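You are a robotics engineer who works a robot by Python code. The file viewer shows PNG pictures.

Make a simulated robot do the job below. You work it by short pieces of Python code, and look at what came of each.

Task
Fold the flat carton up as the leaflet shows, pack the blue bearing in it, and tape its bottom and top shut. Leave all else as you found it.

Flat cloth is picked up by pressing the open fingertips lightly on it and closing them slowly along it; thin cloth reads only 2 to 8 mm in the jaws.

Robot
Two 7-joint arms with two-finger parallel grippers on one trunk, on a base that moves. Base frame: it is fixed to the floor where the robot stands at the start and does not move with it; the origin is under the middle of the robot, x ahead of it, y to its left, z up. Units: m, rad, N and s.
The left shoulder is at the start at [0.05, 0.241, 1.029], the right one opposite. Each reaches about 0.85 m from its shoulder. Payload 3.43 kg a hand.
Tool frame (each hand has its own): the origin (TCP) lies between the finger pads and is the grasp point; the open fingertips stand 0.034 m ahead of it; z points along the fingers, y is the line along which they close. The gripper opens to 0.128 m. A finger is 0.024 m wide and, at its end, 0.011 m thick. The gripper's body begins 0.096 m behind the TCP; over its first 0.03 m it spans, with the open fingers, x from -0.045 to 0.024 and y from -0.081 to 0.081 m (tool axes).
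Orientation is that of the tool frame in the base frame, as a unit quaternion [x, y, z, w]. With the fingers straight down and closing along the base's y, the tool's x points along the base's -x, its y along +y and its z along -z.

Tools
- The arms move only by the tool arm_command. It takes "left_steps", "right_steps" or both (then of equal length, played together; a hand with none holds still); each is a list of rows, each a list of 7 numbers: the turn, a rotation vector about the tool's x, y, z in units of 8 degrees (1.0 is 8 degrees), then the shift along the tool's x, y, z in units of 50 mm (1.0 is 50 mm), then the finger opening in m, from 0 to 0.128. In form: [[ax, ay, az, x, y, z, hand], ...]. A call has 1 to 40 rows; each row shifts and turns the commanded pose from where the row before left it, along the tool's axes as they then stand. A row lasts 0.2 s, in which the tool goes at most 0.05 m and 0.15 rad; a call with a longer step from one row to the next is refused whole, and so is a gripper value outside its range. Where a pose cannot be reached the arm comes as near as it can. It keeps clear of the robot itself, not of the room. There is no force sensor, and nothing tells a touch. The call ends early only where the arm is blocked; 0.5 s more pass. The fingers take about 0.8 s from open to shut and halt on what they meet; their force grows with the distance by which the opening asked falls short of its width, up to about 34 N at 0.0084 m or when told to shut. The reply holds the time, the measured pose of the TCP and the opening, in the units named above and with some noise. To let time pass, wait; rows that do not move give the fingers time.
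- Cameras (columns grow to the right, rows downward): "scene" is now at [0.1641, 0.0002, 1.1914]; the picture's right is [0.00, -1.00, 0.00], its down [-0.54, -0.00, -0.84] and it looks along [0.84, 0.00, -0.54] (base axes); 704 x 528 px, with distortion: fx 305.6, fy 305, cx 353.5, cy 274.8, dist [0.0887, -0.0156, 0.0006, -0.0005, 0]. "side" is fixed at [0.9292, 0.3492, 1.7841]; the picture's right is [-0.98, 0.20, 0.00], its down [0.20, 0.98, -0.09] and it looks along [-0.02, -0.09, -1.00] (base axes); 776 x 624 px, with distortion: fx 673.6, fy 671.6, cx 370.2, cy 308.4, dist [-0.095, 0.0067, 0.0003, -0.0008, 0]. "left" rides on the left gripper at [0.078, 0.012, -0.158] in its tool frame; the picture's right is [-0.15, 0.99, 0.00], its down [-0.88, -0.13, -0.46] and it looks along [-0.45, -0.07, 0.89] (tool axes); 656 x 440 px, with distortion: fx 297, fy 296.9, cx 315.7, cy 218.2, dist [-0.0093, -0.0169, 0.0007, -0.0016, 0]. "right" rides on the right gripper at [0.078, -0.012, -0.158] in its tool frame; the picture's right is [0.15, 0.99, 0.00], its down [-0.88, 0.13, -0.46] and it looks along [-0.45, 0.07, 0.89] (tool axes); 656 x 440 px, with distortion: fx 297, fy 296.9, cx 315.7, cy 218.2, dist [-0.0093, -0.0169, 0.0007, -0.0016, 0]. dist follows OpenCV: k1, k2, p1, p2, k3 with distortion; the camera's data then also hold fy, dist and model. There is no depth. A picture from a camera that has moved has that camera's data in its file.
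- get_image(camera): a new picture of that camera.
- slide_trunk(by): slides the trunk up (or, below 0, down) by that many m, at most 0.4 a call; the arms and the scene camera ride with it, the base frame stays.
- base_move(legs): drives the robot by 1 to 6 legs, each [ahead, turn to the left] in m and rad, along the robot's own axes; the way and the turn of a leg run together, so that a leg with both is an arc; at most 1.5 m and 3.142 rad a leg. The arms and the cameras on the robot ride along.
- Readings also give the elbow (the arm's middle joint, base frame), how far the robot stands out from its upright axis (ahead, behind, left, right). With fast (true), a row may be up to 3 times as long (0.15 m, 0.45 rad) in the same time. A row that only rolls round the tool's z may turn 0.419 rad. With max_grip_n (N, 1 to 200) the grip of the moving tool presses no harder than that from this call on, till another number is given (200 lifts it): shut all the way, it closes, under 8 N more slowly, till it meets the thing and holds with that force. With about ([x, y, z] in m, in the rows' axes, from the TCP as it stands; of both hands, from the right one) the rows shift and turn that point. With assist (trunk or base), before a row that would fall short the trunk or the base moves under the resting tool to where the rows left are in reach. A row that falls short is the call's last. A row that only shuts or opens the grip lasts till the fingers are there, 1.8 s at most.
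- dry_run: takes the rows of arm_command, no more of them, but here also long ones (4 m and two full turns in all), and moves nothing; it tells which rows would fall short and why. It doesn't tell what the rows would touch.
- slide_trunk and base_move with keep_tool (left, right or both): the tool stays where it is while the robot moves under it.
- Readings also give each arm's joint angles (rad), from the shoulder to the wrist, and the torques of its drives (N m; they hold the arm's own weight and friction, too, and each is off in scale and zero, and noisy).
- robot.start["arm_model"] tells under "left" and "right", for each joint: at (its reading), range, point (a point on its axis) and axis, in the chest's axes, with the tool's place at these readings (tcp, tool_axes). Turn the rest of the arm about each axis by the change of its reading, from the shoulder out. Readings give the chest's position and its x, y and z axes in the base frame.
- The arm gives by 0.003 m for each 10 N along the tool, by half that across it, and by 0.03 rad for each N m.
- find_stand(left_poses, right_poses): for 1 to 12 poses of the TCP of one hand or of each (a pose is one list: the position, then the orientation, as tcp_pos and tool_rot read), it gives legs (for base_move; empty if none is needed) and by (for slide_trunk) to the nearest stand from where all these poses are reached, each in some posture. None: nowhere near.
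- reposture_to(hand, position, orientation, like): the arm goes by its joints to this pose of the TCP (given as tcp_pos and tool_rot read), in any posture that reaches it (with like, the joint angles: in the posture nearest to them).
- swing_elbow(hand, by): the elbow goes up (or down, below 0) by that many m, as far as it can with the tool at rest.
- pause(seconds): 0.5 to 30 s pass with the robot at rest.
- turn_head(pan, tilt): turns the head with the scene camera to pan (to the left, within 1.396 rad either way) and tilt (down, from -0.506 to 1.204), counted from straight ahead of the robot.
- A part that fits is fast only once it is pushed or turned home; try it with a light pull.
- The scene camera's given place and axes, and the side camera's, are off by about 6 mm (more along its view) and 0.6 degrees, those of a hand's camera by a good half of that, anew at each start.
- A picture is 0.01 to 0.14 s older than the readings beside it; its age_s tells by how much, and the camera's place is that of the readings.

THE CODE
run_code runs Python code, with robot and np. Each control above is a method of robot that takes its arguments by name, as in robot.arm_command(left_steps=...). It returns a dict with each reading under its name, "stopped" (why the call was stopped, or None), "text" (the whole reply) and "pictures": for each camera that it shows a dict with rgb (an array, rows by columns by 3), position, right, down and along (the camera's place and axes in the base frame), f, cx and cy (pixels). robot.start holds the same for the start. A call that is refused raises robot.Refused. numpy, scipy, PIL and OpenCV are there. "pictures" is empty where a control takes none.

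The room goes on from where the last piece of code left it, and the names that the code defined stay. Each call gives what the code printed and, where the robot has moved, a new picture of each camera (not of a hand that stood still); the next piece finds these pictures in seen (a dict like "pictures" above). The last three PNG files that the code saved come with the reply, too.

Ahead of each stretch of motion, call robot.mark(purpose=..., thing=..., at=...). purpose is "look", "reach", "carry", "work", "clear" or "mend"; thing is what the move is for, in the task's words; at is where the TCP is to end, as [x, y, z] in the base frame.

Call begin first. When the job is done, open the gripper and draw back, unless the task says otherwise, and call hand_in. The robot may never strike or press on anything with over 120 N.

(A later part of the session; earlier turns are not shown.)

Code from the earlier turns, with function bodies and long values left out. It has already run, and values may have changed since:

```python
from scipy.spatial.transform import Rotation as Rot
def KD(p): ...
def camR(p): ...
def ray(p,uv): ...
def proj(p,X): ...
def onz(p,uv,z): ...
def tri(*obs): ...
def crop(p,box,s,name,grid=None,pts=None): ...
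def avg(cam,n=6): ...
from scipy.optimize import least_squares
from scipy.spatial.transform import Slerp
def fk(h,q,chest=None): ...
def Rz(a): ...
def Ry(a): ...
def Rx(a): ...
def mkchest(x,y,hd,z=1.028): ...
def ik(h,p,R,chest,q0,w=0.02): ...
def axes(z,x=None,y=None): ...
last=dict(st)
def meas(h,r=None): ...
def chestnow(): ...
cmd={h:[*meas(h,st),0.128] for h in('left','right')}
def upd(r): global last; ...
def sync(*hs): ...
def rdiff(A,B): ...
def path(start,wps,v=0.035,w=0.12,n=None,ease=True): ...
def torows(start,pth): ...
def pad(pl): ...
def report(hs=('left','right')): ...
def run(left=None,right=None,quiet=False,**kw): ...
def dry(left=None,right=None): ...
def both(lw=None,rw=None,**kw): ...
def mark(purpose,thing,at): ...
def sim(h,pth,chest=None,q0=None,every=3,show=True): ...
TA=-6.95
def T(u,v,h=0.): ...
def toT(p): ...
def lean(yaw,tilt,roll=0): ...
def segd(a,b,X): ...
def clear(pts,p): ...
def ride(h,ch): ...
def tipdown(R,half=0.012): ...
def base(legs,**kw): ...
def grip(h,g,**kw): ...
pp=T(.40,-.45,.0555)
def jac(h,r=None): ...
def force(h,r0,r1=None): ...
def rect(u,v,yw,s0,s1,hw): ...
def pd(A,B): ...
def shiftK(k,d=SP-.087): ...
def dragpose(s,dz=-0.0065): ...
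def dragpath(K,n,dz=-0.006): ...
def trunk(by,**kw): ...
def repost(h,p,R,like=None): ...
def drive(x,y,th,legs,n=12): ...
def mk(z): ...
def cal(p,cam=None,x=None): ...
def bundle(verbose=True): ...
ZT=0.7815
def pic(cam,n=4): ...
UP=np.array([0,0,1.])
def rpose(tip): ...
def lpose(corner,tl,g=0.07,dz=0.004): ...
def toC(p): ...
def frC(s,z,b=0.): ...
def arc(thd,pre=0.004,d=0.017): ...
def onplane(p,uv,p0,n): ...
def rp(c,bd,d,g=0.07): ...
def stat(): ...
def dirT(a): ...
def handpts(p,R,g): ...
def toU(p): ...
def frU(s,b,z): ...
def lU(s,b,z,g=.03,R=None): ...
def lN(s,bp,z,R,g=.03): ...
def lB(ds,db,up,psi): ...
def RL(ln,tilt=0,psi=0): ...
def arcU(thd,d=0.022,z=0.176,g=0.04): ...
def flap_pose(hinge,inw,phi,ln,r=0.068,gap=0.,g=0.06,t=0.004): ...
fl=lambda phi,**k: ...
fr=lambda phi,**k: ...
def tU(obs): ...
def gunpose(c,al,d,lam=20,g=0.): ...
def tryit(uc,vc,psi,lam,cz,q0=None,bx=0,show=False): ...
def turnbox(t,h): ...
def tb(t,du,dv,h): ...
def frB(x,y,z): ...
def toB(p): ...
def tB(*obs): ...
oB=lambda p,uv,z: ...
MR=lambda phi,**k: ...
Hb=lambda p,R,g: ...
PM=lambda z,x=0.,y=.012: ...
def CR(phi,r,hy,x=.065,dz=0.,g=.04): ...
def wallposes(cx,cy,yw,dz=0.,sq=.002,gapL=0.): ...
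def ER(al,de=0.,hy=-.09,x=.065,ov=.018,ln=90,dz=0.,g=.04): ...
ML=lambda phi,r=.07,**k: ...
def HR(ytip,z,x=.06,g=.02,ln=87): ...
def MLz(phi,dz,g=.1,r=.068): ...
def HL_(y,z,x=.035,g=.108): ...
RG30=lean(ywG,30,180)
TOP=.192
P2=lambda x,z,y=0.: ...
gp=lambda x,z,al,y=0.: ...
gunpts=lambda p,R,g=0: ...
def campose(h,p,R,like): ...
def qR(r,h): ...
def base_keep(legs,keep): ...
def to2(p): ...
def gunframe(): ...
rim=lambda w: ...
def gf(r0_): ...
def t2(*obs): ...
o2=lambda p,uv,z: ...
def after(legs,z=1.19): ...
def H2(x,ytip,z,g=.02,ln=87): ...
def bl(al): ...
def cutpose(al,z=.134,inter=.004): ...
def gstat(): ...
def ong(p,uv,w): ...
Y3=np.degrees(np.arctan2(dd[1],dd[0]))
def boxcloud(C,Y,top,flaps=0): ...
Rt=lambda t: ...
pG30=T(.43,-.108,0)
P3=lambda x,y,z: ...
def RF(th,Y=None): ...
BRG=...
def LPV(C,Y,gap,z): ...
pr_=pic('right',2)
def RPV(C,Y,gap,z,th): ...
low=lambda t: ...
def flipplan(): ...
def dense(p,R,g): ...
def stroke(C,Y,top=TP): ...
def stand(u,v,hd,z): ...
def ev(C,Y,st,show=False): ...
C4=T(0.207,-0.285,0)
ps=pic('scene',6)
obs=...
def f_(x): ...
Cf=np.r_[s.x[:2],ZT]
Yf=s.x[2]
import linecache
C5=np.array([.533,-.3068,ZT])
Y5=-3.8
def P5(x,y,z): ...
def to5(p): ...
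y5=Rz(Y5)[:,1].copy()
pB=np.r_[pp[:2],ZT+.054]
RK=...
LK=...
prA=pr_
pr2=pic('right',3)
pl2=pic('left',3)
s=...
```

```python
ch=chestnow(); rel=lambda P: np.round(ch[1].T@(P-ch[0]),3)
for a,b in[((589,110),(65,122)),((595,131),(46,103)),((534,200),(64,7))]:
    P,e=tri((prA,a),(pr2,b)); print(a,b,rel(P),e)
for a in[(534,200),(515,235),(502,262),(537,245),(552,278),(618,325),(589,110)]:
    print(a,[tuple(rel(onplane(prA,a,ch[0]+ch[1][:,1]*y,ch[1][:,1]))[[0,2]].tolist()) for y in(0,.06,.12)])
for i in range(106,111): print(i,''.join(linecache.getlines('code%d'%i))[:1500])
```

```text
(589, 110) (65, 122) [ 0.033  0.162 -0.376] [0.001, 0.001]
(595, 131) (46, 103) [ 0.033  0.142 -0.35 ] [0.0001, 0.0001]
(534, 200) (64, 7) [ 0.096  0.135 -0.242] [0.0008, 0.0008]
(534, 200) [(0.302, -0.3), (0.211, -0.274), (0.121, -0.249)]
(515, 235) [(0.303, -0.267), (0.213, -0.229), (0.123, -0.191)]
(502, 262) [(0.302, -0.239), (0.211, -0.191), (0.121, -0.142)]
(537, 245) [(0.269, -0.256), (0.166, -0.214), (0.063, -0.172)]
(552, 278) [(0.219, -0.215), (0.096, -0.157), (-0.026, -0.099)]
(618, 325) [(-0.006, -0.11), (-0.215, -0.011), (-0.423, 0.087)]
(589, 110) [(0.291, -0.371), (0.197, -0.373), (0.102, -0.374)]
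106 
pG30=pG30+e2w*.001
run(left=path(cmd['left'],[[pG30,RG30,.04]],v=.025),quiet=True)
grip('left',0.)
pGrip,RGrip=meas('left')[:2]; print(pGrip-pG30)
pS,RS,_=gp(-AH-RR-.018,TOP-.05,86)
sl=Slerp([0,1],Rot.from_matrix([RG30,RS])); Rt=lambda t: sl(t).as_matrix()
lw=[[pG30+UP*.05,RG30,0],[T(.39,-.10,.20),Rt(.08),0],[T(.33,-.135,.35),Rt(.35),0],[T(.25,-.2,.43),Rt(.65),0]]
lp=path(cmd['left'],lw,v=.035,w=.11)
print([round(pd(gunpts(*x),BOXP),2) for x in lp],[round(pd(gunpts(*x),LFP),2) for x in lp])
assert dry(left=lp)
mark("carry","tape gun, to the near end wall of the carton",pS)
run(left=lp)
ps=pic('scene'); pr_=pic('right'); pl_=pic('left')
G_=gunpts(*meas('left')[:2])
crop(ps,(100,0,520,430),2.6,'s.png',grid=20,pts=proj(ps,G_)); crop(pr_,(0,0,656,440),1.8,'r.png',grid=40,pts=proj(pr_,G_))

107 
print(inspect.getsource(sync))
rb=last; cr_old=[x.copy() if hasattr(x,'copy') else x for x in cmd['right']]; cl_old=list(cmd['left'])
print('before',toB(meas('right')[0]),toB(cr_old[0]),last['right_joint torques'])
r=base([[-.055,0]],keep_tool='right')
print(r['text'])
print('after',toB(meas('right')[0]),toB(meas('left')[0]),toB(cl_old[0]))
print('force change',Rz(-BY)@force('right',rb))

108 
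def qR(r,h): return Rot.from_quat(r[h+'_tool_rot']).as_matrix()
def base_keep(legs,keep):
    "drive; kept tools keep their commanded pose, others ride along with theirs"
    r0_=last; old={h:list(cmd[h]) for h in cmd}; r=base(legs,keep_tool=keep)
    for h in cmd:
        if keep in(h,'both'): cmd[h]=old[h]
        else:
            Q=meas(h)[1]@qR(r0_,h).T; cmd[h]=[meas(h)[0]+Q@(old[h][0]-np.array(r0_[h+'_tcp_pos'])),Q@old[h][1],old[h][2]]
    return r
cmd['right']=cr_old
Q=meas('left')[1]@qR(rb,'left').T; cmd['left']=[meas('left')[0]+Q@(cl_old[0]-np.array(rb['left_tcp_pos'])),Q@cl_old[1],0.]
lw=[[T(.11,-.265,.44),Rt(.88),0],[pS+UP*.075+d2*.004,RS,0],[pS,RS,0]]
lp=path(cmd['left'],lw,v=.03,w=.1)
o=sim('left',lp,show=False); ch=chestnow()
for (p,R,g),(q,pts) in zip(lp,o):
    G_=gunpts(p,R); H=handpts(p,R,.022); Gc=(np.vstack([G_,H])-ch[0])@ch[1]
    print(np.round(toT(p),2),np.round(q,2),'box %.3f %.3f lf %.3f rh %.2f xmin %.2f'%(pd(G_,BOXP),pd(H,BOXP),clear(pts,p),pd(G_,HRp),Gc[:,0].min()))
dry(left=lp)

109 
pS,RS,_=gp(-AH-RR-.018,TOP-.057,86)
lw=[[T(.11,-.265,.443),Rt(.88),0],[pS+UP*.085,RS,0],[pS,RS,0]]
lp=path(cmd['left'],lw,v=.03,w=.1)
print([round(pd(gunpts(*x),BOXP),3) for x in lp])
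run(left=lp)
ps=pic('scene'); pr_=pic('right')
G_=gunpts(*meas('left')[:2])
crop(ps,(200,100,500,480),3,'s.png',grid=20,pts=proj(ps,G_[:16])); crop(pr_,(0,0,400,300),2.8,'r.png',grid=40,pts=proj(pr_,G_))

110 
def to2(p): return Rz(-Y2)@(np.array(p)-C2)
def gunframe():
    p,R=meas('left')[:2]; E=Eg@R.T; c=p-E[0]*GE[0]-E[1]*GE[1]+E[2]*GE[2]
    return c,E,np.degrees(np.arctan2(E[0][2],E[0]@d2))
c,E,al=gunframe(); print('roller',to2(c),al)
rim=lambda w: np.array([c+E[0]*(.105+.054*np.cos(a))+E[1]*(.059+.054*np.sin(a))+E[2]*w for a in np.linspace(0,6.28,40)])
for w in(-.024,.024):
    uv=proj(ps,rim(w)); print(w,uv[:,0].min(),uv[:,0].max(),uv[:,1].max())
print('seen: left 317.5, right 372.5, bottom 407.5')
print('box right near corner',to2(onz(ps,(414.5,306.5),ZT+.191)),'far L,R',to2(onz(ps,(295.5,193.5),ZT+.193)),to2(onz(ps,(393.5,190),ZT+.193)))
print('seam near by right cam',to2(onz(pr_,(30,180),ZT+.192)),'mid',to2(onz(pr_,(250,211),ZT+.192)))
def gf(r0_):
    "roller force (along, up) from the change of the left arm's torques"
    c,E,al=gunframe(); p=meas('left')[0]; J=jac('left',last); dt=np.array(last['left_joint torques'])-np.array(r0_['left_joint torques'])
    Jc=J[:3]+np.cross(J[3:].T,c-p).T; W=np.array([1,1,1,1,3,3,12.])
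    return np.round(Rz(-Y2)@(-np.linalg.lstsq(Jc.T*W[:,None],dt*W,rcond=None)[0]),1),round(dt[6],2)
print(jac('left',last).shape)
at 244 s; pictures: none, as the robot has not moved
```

```python
LEG=[[-.043,.16]]; ZC=1.11
st=after(LEG,ZC); ch=chestnow(); print(toT(st[0]),np.degrees(np.arctan2(st[1][1,0],st[1][0,0]))-TA)
back=lambda p,R,g: [ch[0]+ch[1]@st[1].T@(p-st[0]),ch[1]@st[1].T@R,g]
RB=lean(40,12,180)
# bearing from the scene picture
for uv,z in[((338.5,272),.016),((329,274.5),.014),((341.5,281),.014),((369.5,246),.014),((356,256.5),.033)]: print(uv,np.round(onz(ps,uv,ZT+z),4))
print(pp,np.round(BRG.mean(0),4))
preR=[np.r_[pp[:2],ZT+.054]-RB[:,2]*.095,RB,.095]
preL=[P5(-.07,.185,.27),lean(Y5-90,22,180),.125]
eR=back(*preR); eL=back(*preL); print(toT(eR[0]),toT(eL[0]))
p0,R0,_=cmd['right']; sl=Slerp([0,1],Rot.from_matrix([R0,eR[1]])); Rt=lambda t: sl(t).as_matrix()
rw=[[p0-y5*.022+UP*.006,R0,.06],[P5(.03,-.185,.135),Rt(.25),.07],[P5(.12,-.24,.21),Rt(.7),.085],eR]
p1,R1,_=cmd['left']
lw=[[p1+y5*.02+UP*.006,R1,0],[P5(-.005,.16,.18),lean(Y5-88,34,180),.05],[P5(-.015,.15,.29),lean(Y5-95,27,180),.1],eL]
pl=both(lw,rw,v=.033,w=.125)
BX5=boxcloud(C5,Y5,.194,.0001)
oL=sim('left',pl['left'],every=5); oR=sim('right',pl['right'],every=5)
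print('L box',[round(pd(dense(*x),BX5),3) for x in pl['left']]); print('R box',[round(pd(dense(*x),BX5),3) for x in pl['right']]); print('R brg',min(pd(dense(*x),BRG) for x in pl['right']),'lf',min(clear(o[1],x[0]) for o,x in zip(oL,pl['left'])))
dry(**pl)
```

```text
[-0.2394 -0.3258  0.3285] -2.962169855763242
(338.5, 272) [ 0.6821 -0.4631  0.7975]
(329, 274.5) [ 0.6835 -0.4413  0.7955]
(341.5, 281) [ 0.6572 -0.4622  0.7955]
(369.5, 246) [ 0.737  -0.5581  0.7955]
(356, 256.5) [ 0.6992 -0.5104  0.8145]
[ 0.7076 -0.4951  0.8405] [ 0.713  -0.5008  0.8103]
[ 0.3977 -0.5682  0.2286] [ 0.1955 -0.1701  0.3516]
0 [ 0.68  1.56 -1.18  2.16 -1.31  0.61 -0.88] err 0.000 0.00 elbow [0.37 0.19 1.18] wrist [ 0.54 -0.03  1.05]
5 [ 0.81  1.71 -1.01  2.24 -1.15  0.94 -0.9 ] err 0.000 0.00 elbow [0.34 0.2  1.22] wrist [ 0.54 -0.01  1.15]
10 [ 1.02  1.57 -0.73  2.23 -1.09  1.42 -0.68] err 0.000 0.00 elbow [0.37 0.19 1.2 ] wrist [ 0.54 -0.05  1.27]
15 [ 1.35  1.15 -0.71  2.08 -1.12  1.84 -0.41] err 0.000 0.00 elbow [0.48 0.12 1.18] wrist [ 0.56 -0.11  1.35]
0 [ 0.58  0.37 -0.85  1.04 -0.82  1.39 -1.86] err 0.000 0.00 elbow [ 0.23 -0.7   0.95] wrist [ 0.51 -0.68  0.85]
5 [ 0.8   0.71 -0.95  1.56 -1.1   1.03 -1.07] err 0.000 0.00 elbow [ 0.21 -0.79  1.03] wrist [ 0.5  -0.71  1.03]
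10 [ 1.29  0.59 -1.17  1.45 -1.49  1.25 -0.34] err 0.000 0.00 elbow [ 0.29 -0.78  1.12] wrist [ 0.56 -0.67  1.18]
15 [ 1.56  0.28 -1.35  0.95 -1.66  1.54 -0.22] err 0.000 0.00 elbow [ 0.36 -0.71  1.19] wrist [ 0.65 -0.64  1.24]
L box [np.float64(0.002), np.float64(0.016), np.float64(0.024), np.float64(0.029), np.float64(0.034), np.float64(0.035), np.float64(0.036), np.float64(0.036), np.float64(0.038), np.float64(0.049), np.float64(0.063), np.float64(0.078), np.float64(0.09), np.float64(0.102), np.float64(0.114), np.float64(0.119)]
R box [np.float64(0.007), np.float64(0.023), np.float64(0.032), np.float64(0.038), np.float64(0.045), np.float64(0.051), np.float64(0.057), np.float64(0.064), np.float64(0.07), np.float64(0.078), np.float64(0.086), np.float64(0.097), np.float64(0.11), np.float64(0.124), np.float64(0.139), np.float64(0.145)]
R brg 0.08213598243185867 lf 0.133
dry 16 rows: every row is in reach
at 244 s; pictures: scene, side
```

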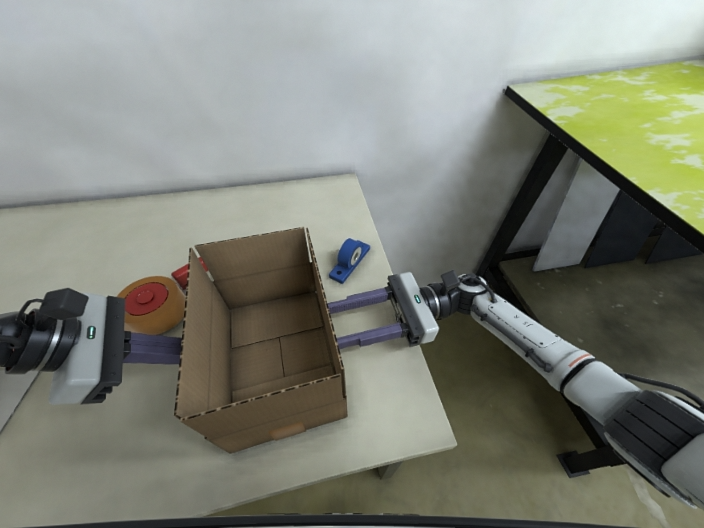

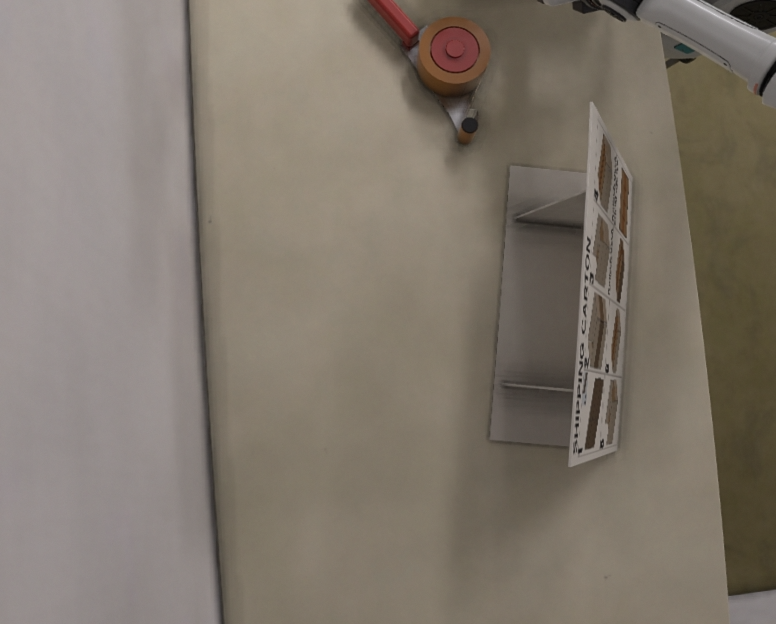

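```python
BCEN=np.array([.7105,-.4995,ZT])
preR=[BCEN+UP*.054-RB[:,2]*.095,RB,.095]; eR=back(*preR); rw[-1]=eR
pl=both(lw,rw,v=.033,w=.125)
mark('clear','carton, standing upright',eR[0])
run(**pl)
mark('reach','blue bearing',preR[0])
r=base(LEG)
r=trunk(ZC-last['chest position'][2])
print('right',np.round(meas('right')[0]-preR[0],4),'left',np.round(to5(meas('left')[0]),3),last['right_joint angles'])
```

```text
t 247.5 chest [0.1295, -0.3062, 1.1924]
left p [ 0.5379 -0.193   1.1332] err mm [-0.6 -0.5  0.1] rot err [-0.6  0.2  0.2] open 0.1228 
   q [1.347, 1.168, -0.721, 2.082, -1.114, 1.819, -0.421] elbow [0.4705, 0.1275, 1.174] tau [4.93, 3.23, 4.31, -1.06, 0.25, -0.47, -0.03]
right p [ 0.6929 -0.6159  1.009 ] err mm [-0.3  1.1 -1.1] rot err [ 0.1 -0.4  0. ] open 0.0944 
   q [1.567, 0.288, -1.377, 0.942, -1.639, 1.517, -0.225] elbow [0.3603, -0.716, 1.1955] tau [12.11, 0.2, 6.89, 1.33, 0.12, -0.53, -0.04]
base [0.0863, -0.2915, -0.177] T [-0.2414 -0.3231] hd -3.2 stopped None chest [0.0859, -0.2952, 1.1933]
trunk [0.0873, -0.2956, 1.1106] [-0.281, 0.12] None
right [-0.0033 -0.0009 -0.0026] left [-0.074  0.185  0.268] [1.566, 0.286, -1.374, 0.942, -1.642, 1.515, -0.227]
at 250 s; pictures: scene, right, left, side
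```

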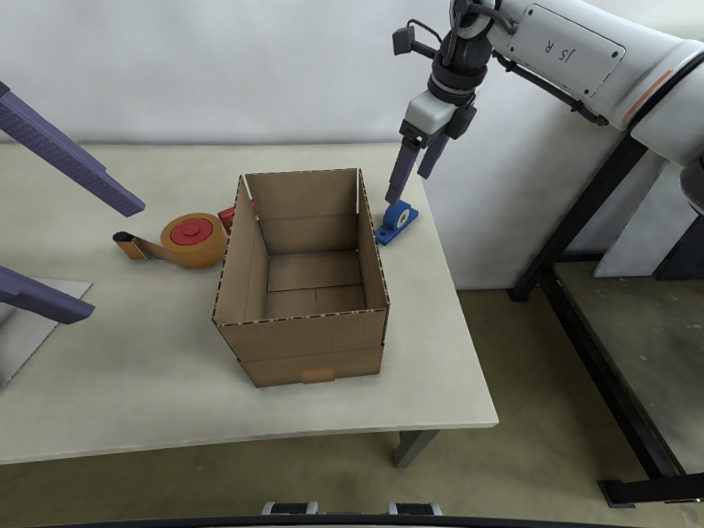

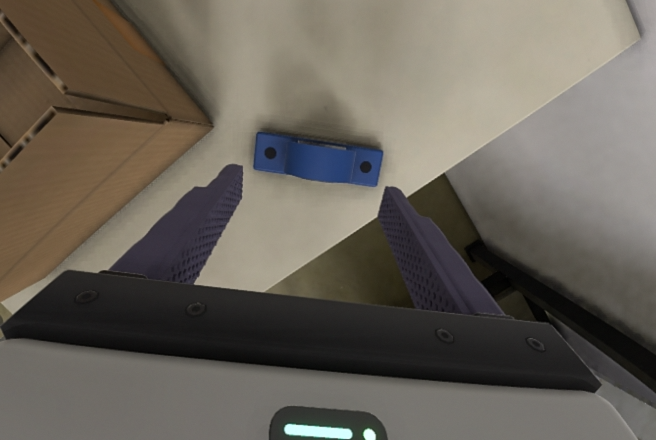

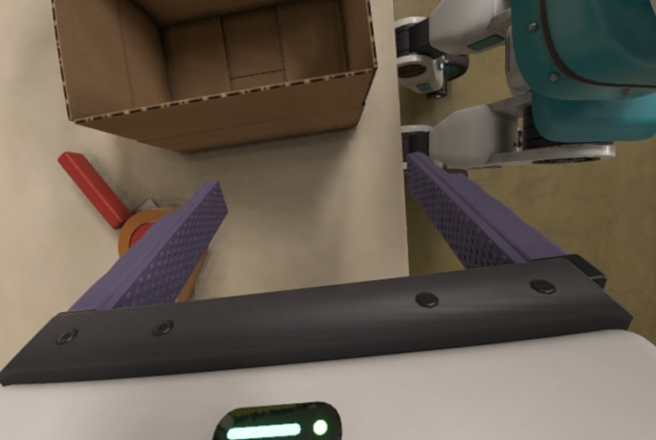

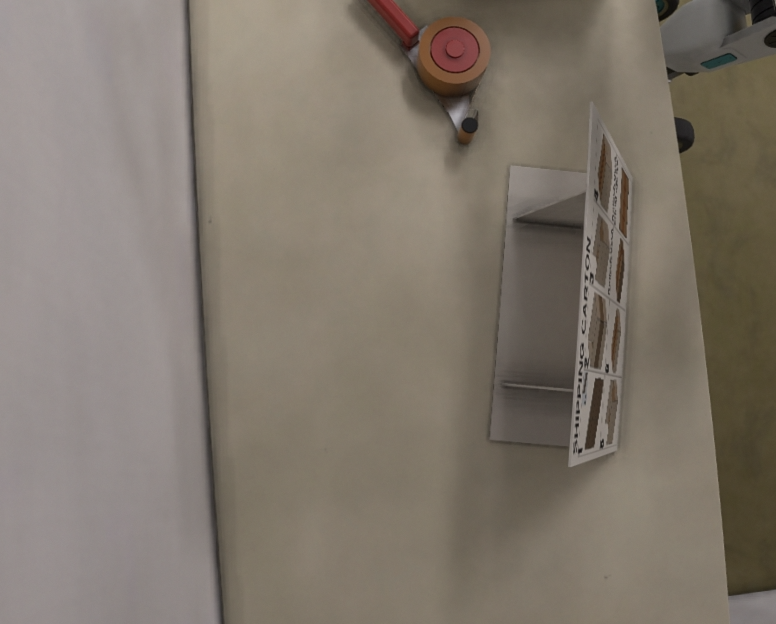

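```python
ps=pic('scene',5); pr_=pic('right',4); pl_=pic('left',4)
crop(pr_,(230,100,410,220),6,'a.png',grid=10); crop(ps,(360,185,440,260),12,'b.png',grid=10); crop(ps,(195,155,405,400),4.5,'c.png',grid=20)
```

```text
at 250 s; pictures: a.png, b.png, c.png
```

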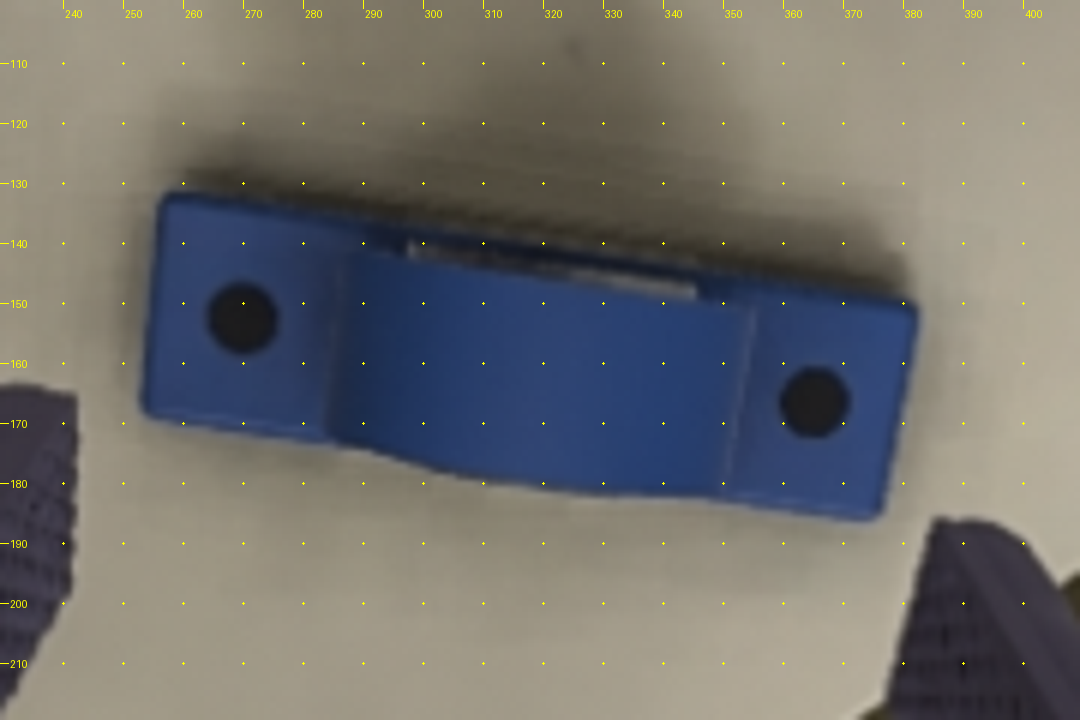

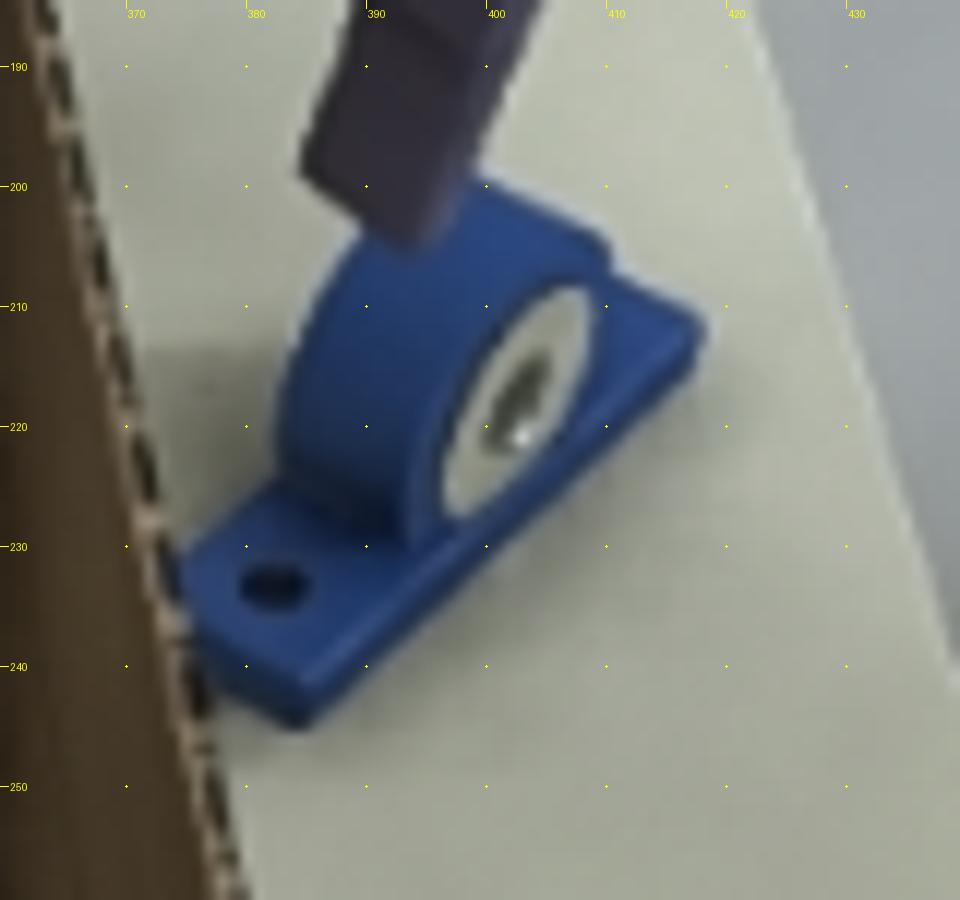

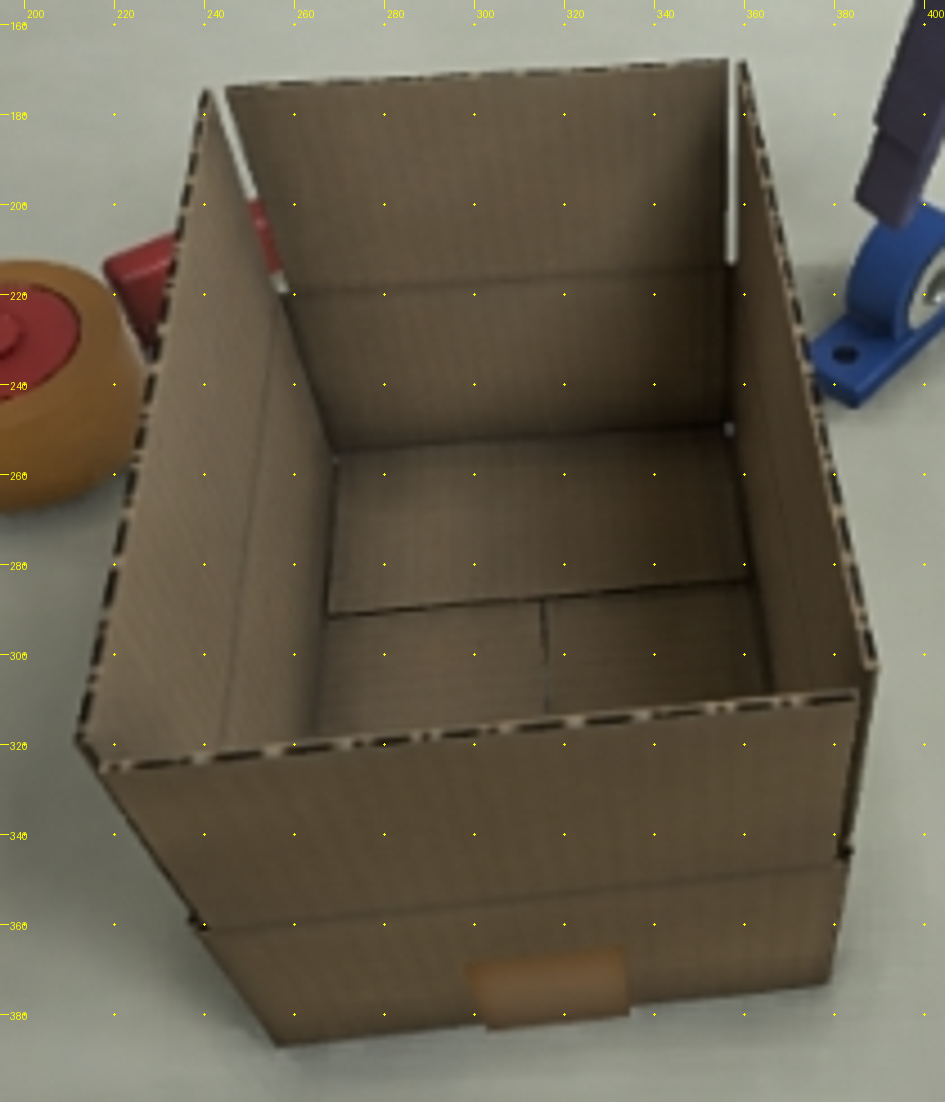

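```python
P,e=tri((pr_,(269.8,152.5)),(ps,(382.3,233.3))); print(np.round(P,4),P[2]-ZT,e)
for zf in(.012,.015):
    a=onz(pr_,(269.8,152.5),ZT+zf); b=onz(pr_,(365.3,166.5),ZT+zf); print(zf,np.round((a+b)/2,4),np.linalg.norm(a-b),np.degrees(np.arctan2(*(b-a)[[1,0]])))
a=onz(pr_,(285.5,157),ZT+.033); b=onz(pr_,(352.5,166.5),ZT+.033); print('housing',np.round((a+b)/2,4),np.linalg.norm(a-b))
Bc=(onz(pr_,(269.8,152.5),ZT+.013)+onz(pr_,(365.3,166.5),ZT+.013))/2
print('axle height',onplane(ps,(402.5,218),Bc-np.array([np.cos(np.radians(40)),np.sin(np.radians(40)),0])*.017,np.array([np.cos(np.radians(40)),np.sin(np.radians(40)),0]))-[0,0,ZT])
obs=[((-.132,.092,0.004),(255.8,387)),((-.132,-.092,0.004),(379,372.8)),((-.128,.09,1),(212,319.5)),((.128,.09,1),(240.3,174.5)),((.128,-.09,1),(359.7,168)),((-.128,-.09,1),(388.7,303)),((-.13,.0855,2),(217,325.5)),((-.13,-.0855,2),(385,309)),((.13,.0855,2),(244.7,174.5)),((.13,-.0855,2),(356.3,168.3))]
s=least_squares(f_,[C4[0],C4[1],Y3,.193,.189]); print(np.round(s.x,4),np.round(s.fun,1),C5,Y5)
crop(pl_,(30,0,400,180),3.5,'a.png',grid=20,pts=proj(pl_,np.array([P5(x,.09,.194) for x in(-.128,.128)]+[P5(x,.092,.003) for x in(-.132,.132)]+[P5(x,.0855,.19) for x in(-.13,.13)])))
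crop(pr_,(0,0,260,200),4.5,'b.png',grid=20,pts=proj(pr_,np.array([P5(.128,-.09,.194),P5(.132,-.092,.003),P5(.13,-.0855,.19),P5(.132,-.092,.102)])))
```

```text
[ 0.6839 -0.4638  0.7948] 0.013303308715447049 [0.0003, 0.0003]
0.012 [ 0.7149 -0.5012  0.7935] 0.09699662238184183 -49.912143500515924
0.015 [ 0.7149 -0.501   0.7965] 0.09603564609532884 -49.91214350051591
housing [ 0.7146 -0.5018  0.8145] 0.06343193795192316
axle height [ 0.6992 -0.5088  0.0358]
[ 0.5303 -0.3068 -3.4277  0.1939  0.1895] [-0.2  1.3 -0.1  1.   0.2  1.   0.5 -1.1 -0.6 -0.6 -0.3  0.6  1.1 -1.6 -0.8 -1.2  0.2  0.6 -0.2  1. ] [ 0.533  -0.3068  0.7815] -3.8
at 250 s; pictures: a.png, b.png
```

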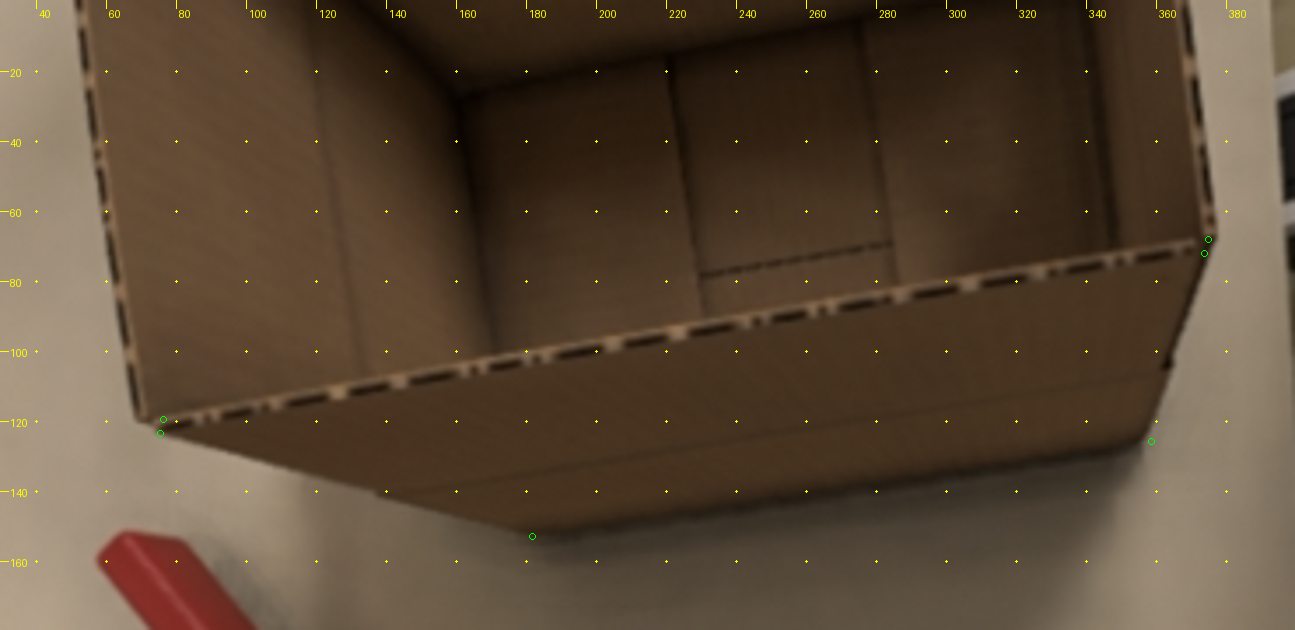

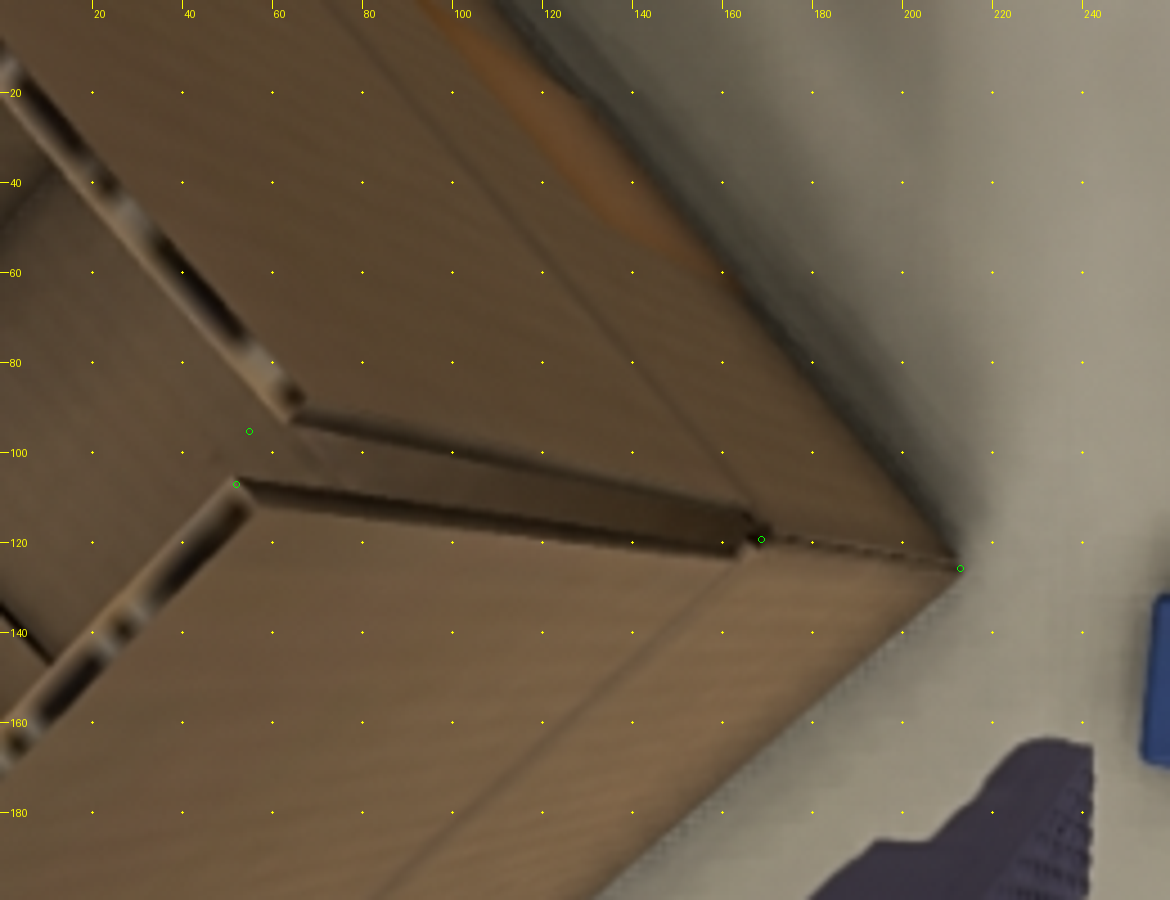

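```python
BCEN=np.array([.7147,-.5013,ZT]); h40=np.array([np.cos(np.radians(40)),np.sin(np.radians(40)),0])
RB=lean(40,12,180); pB=BCEN+UP*.0555-h40*.0047
BRG2=np.array([BCEN+Rz(-50)@np.array([a,b,z]) for a in np.linspace(-.0625,.0625,9) for b in(-.019,.019) for z in(0,.013)]+[BCEN+Rz(-50)@np.array([.032*np.cos(t),b,.033+.032*np.sin(t)]) for t in np.linspace(0,6.28,12) for b in(-.016,.016)])
BT=(BRG2-pB)@RB; bpts=lambda p,R,g=0: p+BT@R.T
dn=path(cmd['right'],[[pB-RB[:,2]*.04,RB,.09],[pB,RB,.086]],v=.028)
RP=lean(Y5+90,12,180); pP=P5(0,.014-.0047,.0555+.008)
sl=Slerp([0,1],Rot.from_matrix([RB,RP])); Rt=lambda t: sl(t).as_matrix()
cw=[[pB-RB[:,2]*.04,RB,0],[P5(.16,-.19,.19),Rt(.2),0],[P5(.10,-.15,.268),Rt(.6),0],[P5(.035,-.07,.282),Rt(.92),0],[P5(0,0.0,.25),RP,0],[pP+UP*.11,RP,0],[pP+UP*.025,RP,0]]
cp=path([pB,RB,0],cw,v=.033,w=.11)
oR=sim('right',dn+cp,every=4)
print('sw',np.round([np.linalg.norm(o[1][5]-o[1][1]) for o in oR],2))
BX5=boxcloud(C5,Y5,.194,.0001)
print('hand',[round(float(pd(dense(p,R,.063),BX5)),3) for p,R,g in dn+cp+[[pP,RP,0]]]); print('brg',[round(float(pd(bpts(*x),BX5)),3) for x in cp])
print('left',min(pd(dense(p,R,.063),dense(*cmd['left'])) for p,R,g in cp))
dry(right=dn+cp)
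```

```text
0 [ 1.55  0.28 -1.38  0.93 -1.65  1.5  -0.23] err 0.000 0.00 elbow [ 0.38 -0.66  1.11] wrist [ 0.66 -0.55  1.15]
4 [ 1.44  0.19 -1.42  0.77 -1.69  1.37 -0.31] err 0.000 0.00 elbow [ 0.39 -0.63  1.07] wrist [ 0.67 -0.54  1.07]
8 [ 1.59  0.27 -1.36  0.92 -1.62  1.55 -0.34] err 0.000 0.00 elbow [ 0.38 -0.66  1.12] wrist [ 0.66 -0.54  1.17]
12 [ 1.74  0.3  -1.28  1.1  -1.48  1.76 -0.47] err 0.000 0.00 elbow [ 0.37 -0.67  1.17] wrist [ 0.61 -0.51  1.28]
16 [ 1.75  0.19 -1.23  1.31 -1.39  1.79 -0.43] err 0.000 0.00 elbow [ 0.38 -0.63  1.17] wrist [ 0.55 -0.42  1.29]
20 [ 1.62  0.1  -1.33  1.43 -1.49  1.63 -0.33] err 0.000 0.00 elbow [ 0.4  -0.61  1.13] wrist [ 0.53 -0.35  1.21]
24 [ 1.45  0.13 -1.45  1.48 -1.63  1.46 -0.34] err 0.000 0.00 elbow [ 0.39 -0.61  1.08] wrist [ 0.53 -0.35  1.1 ]
sw [0.56 0.57 0.57 0.58 0.58 0.58 0.57 0.57 0.56 0.56 0.56 0.55 0.54 0.53 0.52 0.51 0.51 0.5  0.5  0.49 0.49 0.48 0.48 0.48 0.48]
hand [0.058, 0.043, 0.037, 0.033, 0.032, 0.034, 0.037, 0.05, 0.059, 0.056, 0.053, 0.046, 0.047, 0.047, 0.048, 0.049, 0.056, 0.073, 0.08, 0.069, 0.065, 0.063, 0.042, 0.036, 0.034, 0.029]
brg [0.045, 0.045, 0.042, 0.04, 0.041, 0.039, 0.031, 0.024, 0.024, 0.029, 0.032, 0.036, 0.056, 0.069, 0.065, 0.061, 0.06, 0.06, 0.06, 0.06]
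left 0.08631458509546013
dry 25 rows: every row is in reach
at 250 s; pictures: scene, side
```

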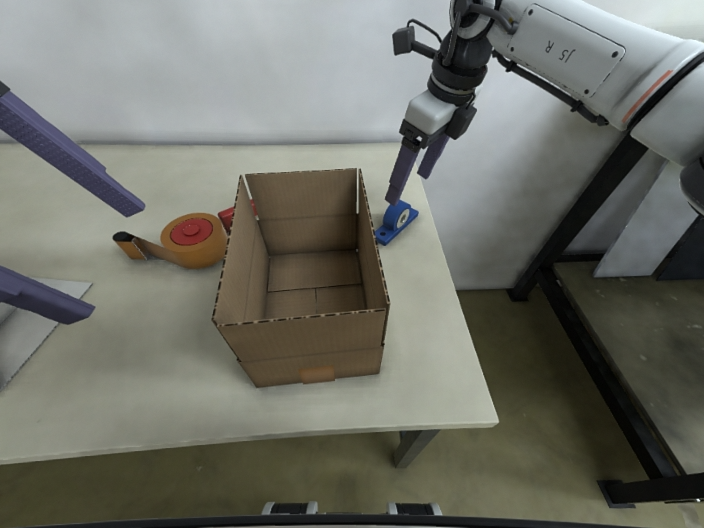

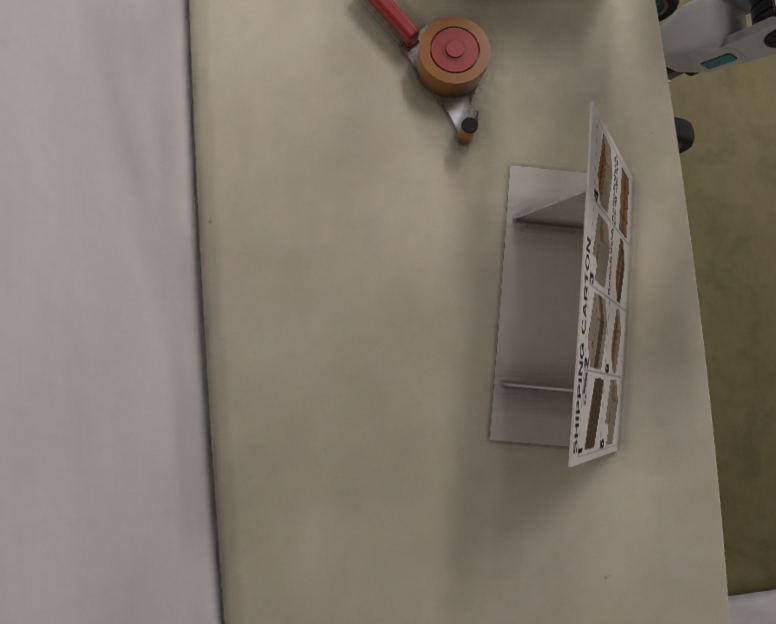

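```python
mark('reach','blue bearing',pB)
run(right=dn,quiet=True)
print(np.round(meas('right')[0]-pB,4))
grip('right',0.)
pBg,RBg=meas('right'); rB=dict(last)
```

```text
[0.0013 0.0004 0.0009]
t 253.0 chest [0.0875, -0.2956, 1.1106]
right p [ 0.7122 -0.5039  0.838 ] err mm [1.1 0.4 1. ] rot err [-0.1 -0.   0.1] open 0.0637 
   q [1.442, 0.18, -1.419, 0.75, -1.688, 1.368, -0.321] elbow [0.3935, -0.6299, 1.073] tau [12.38, -0.55, 6.16, 1.66, 0.12, -0.45, -0.07]
at 253 s; pictures: scene, right, side
```

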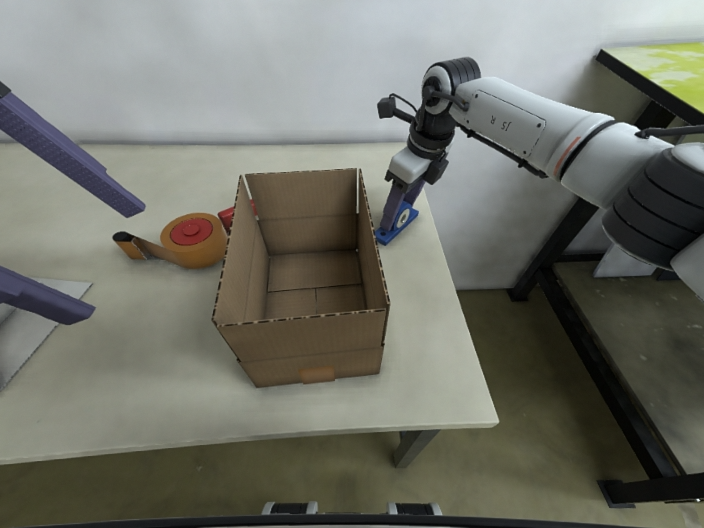

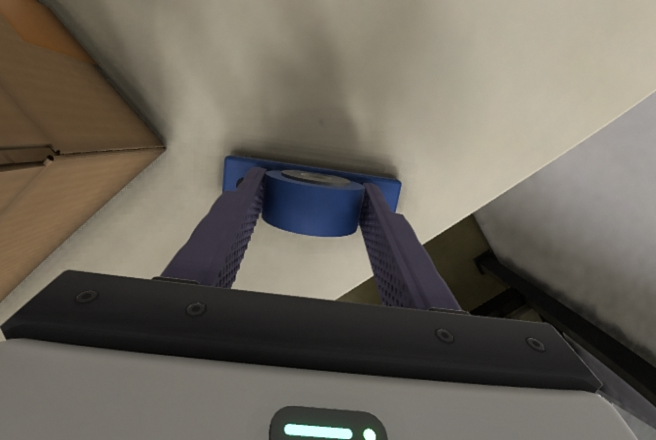

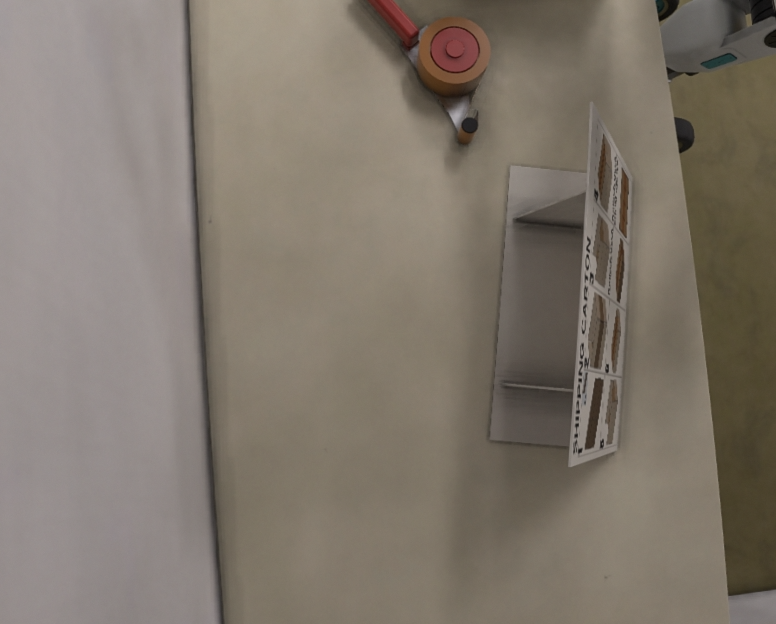

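```python
mark('carry','blue bearing, into the carton',pP)
im0=seen['right']['rgb'].astype(float)
r=run(right=cp[:3])
print(force('right',rB))
im1=pic('right',2)['rgb']
crop(np.vstack([im0[130:260,200:430],im1[130:260,200:430]]).astype(np.uint8),(0,0,230,260),4,'a.png')
```

```text
t 254.1 chest [0.0866, -0.2959, 1.1105]
right p [ 0.7012 -0.5105  0.9077] err mm [ 2.8 -1.1  0.4] rot err [-0.  -0.1  0.1] open 0.0637 
   q [1.546, 0.244, -1.386, 0.86, -1.644, 1.489, -0.318] elbow [0.3845, -0.6489, 1.105] tau [15.02, -0.61, 8.47, 1.18, 0.19, -0.95, -0.11]
[-1.2421 -0.3085 -4.6612]
at 254 s; pictures: scene, right, side, a.png
```

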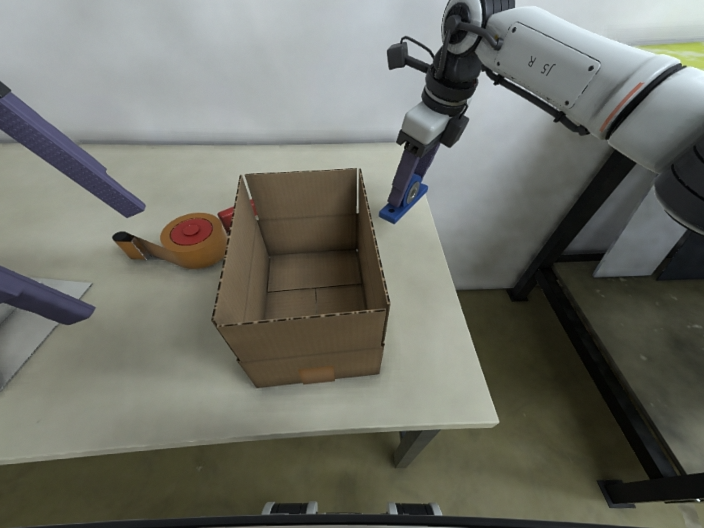

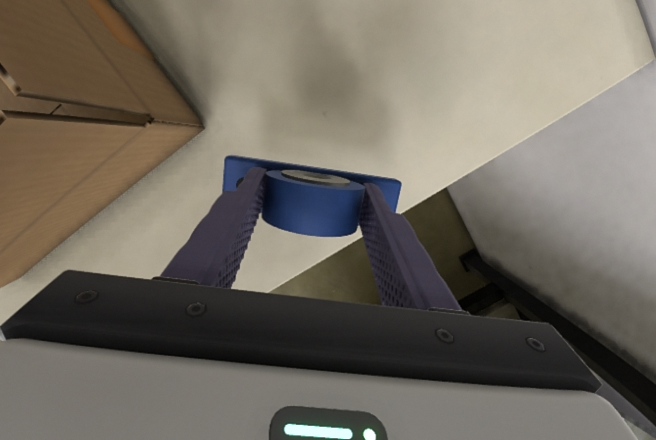

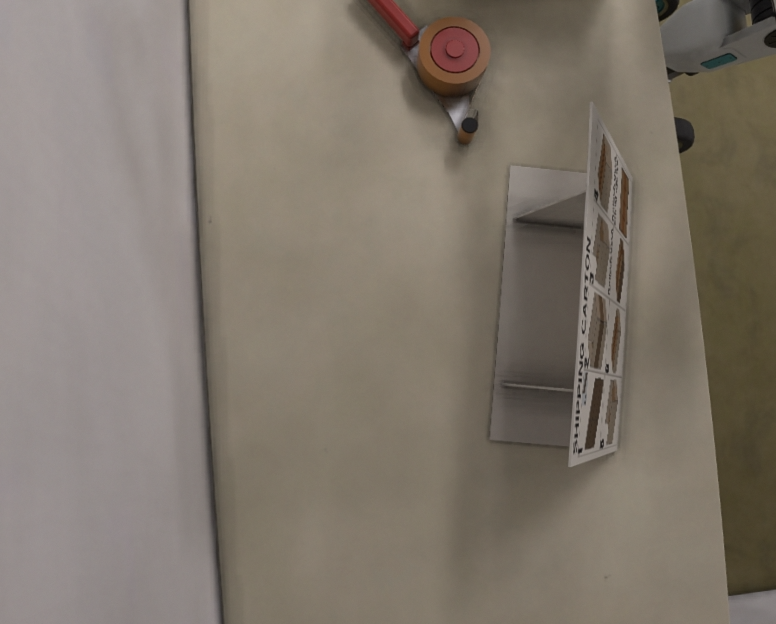

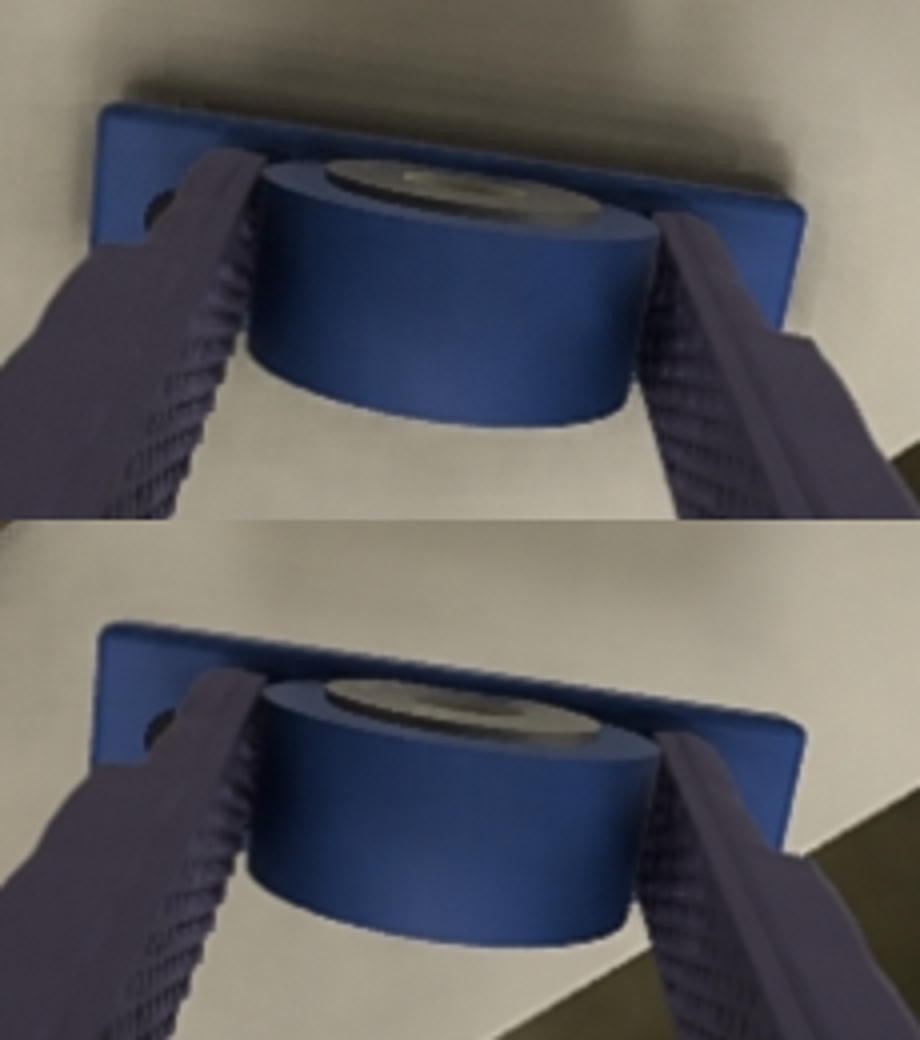

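```python
cp2=path(cmd['right'],cw[1:-1]+[[pP+UP*.014,RP,0]],v=.033,w=.11)
print([round(float(pd(bpts(*x),BX5)),3) for x in cp2])
run(right=cp2); r0=dict(last); print(to5(meas('right')[0]))
ps=pic('scene',3); crop(ps,(195,100,420,400),3.5,'a.png',grid=20)
```

```text
[0.041, 0.04, 0.041, 0.038, 0.028, 0.024, 0.025, 0.03, 0.032, 0.04, 0.063, 0.069, 0.063, 0.06, 0.06, 0.06, 0.06, 0.06]
t 258.6 chest [0.0863, -0.2958, 1.1105]
right p [ 0.5355 -0.2981  0.8596] err mm [ 1.9 -0.6  0.6] rot err [-0.1  0.1  0.1] open 0.0637 
   q [1.44, 0.122, -1.468, 1.468, -1.637, 1.447, -0.347] elbow [0.3942, -0.613, 1.0688] tau [12.33, -1.63, 11.27, 1.06, 0.43, -0.72, -0.08]
[0.0019 0.0088 0.0781]
at 259 s; pictures: scene, right, side, a.png
```

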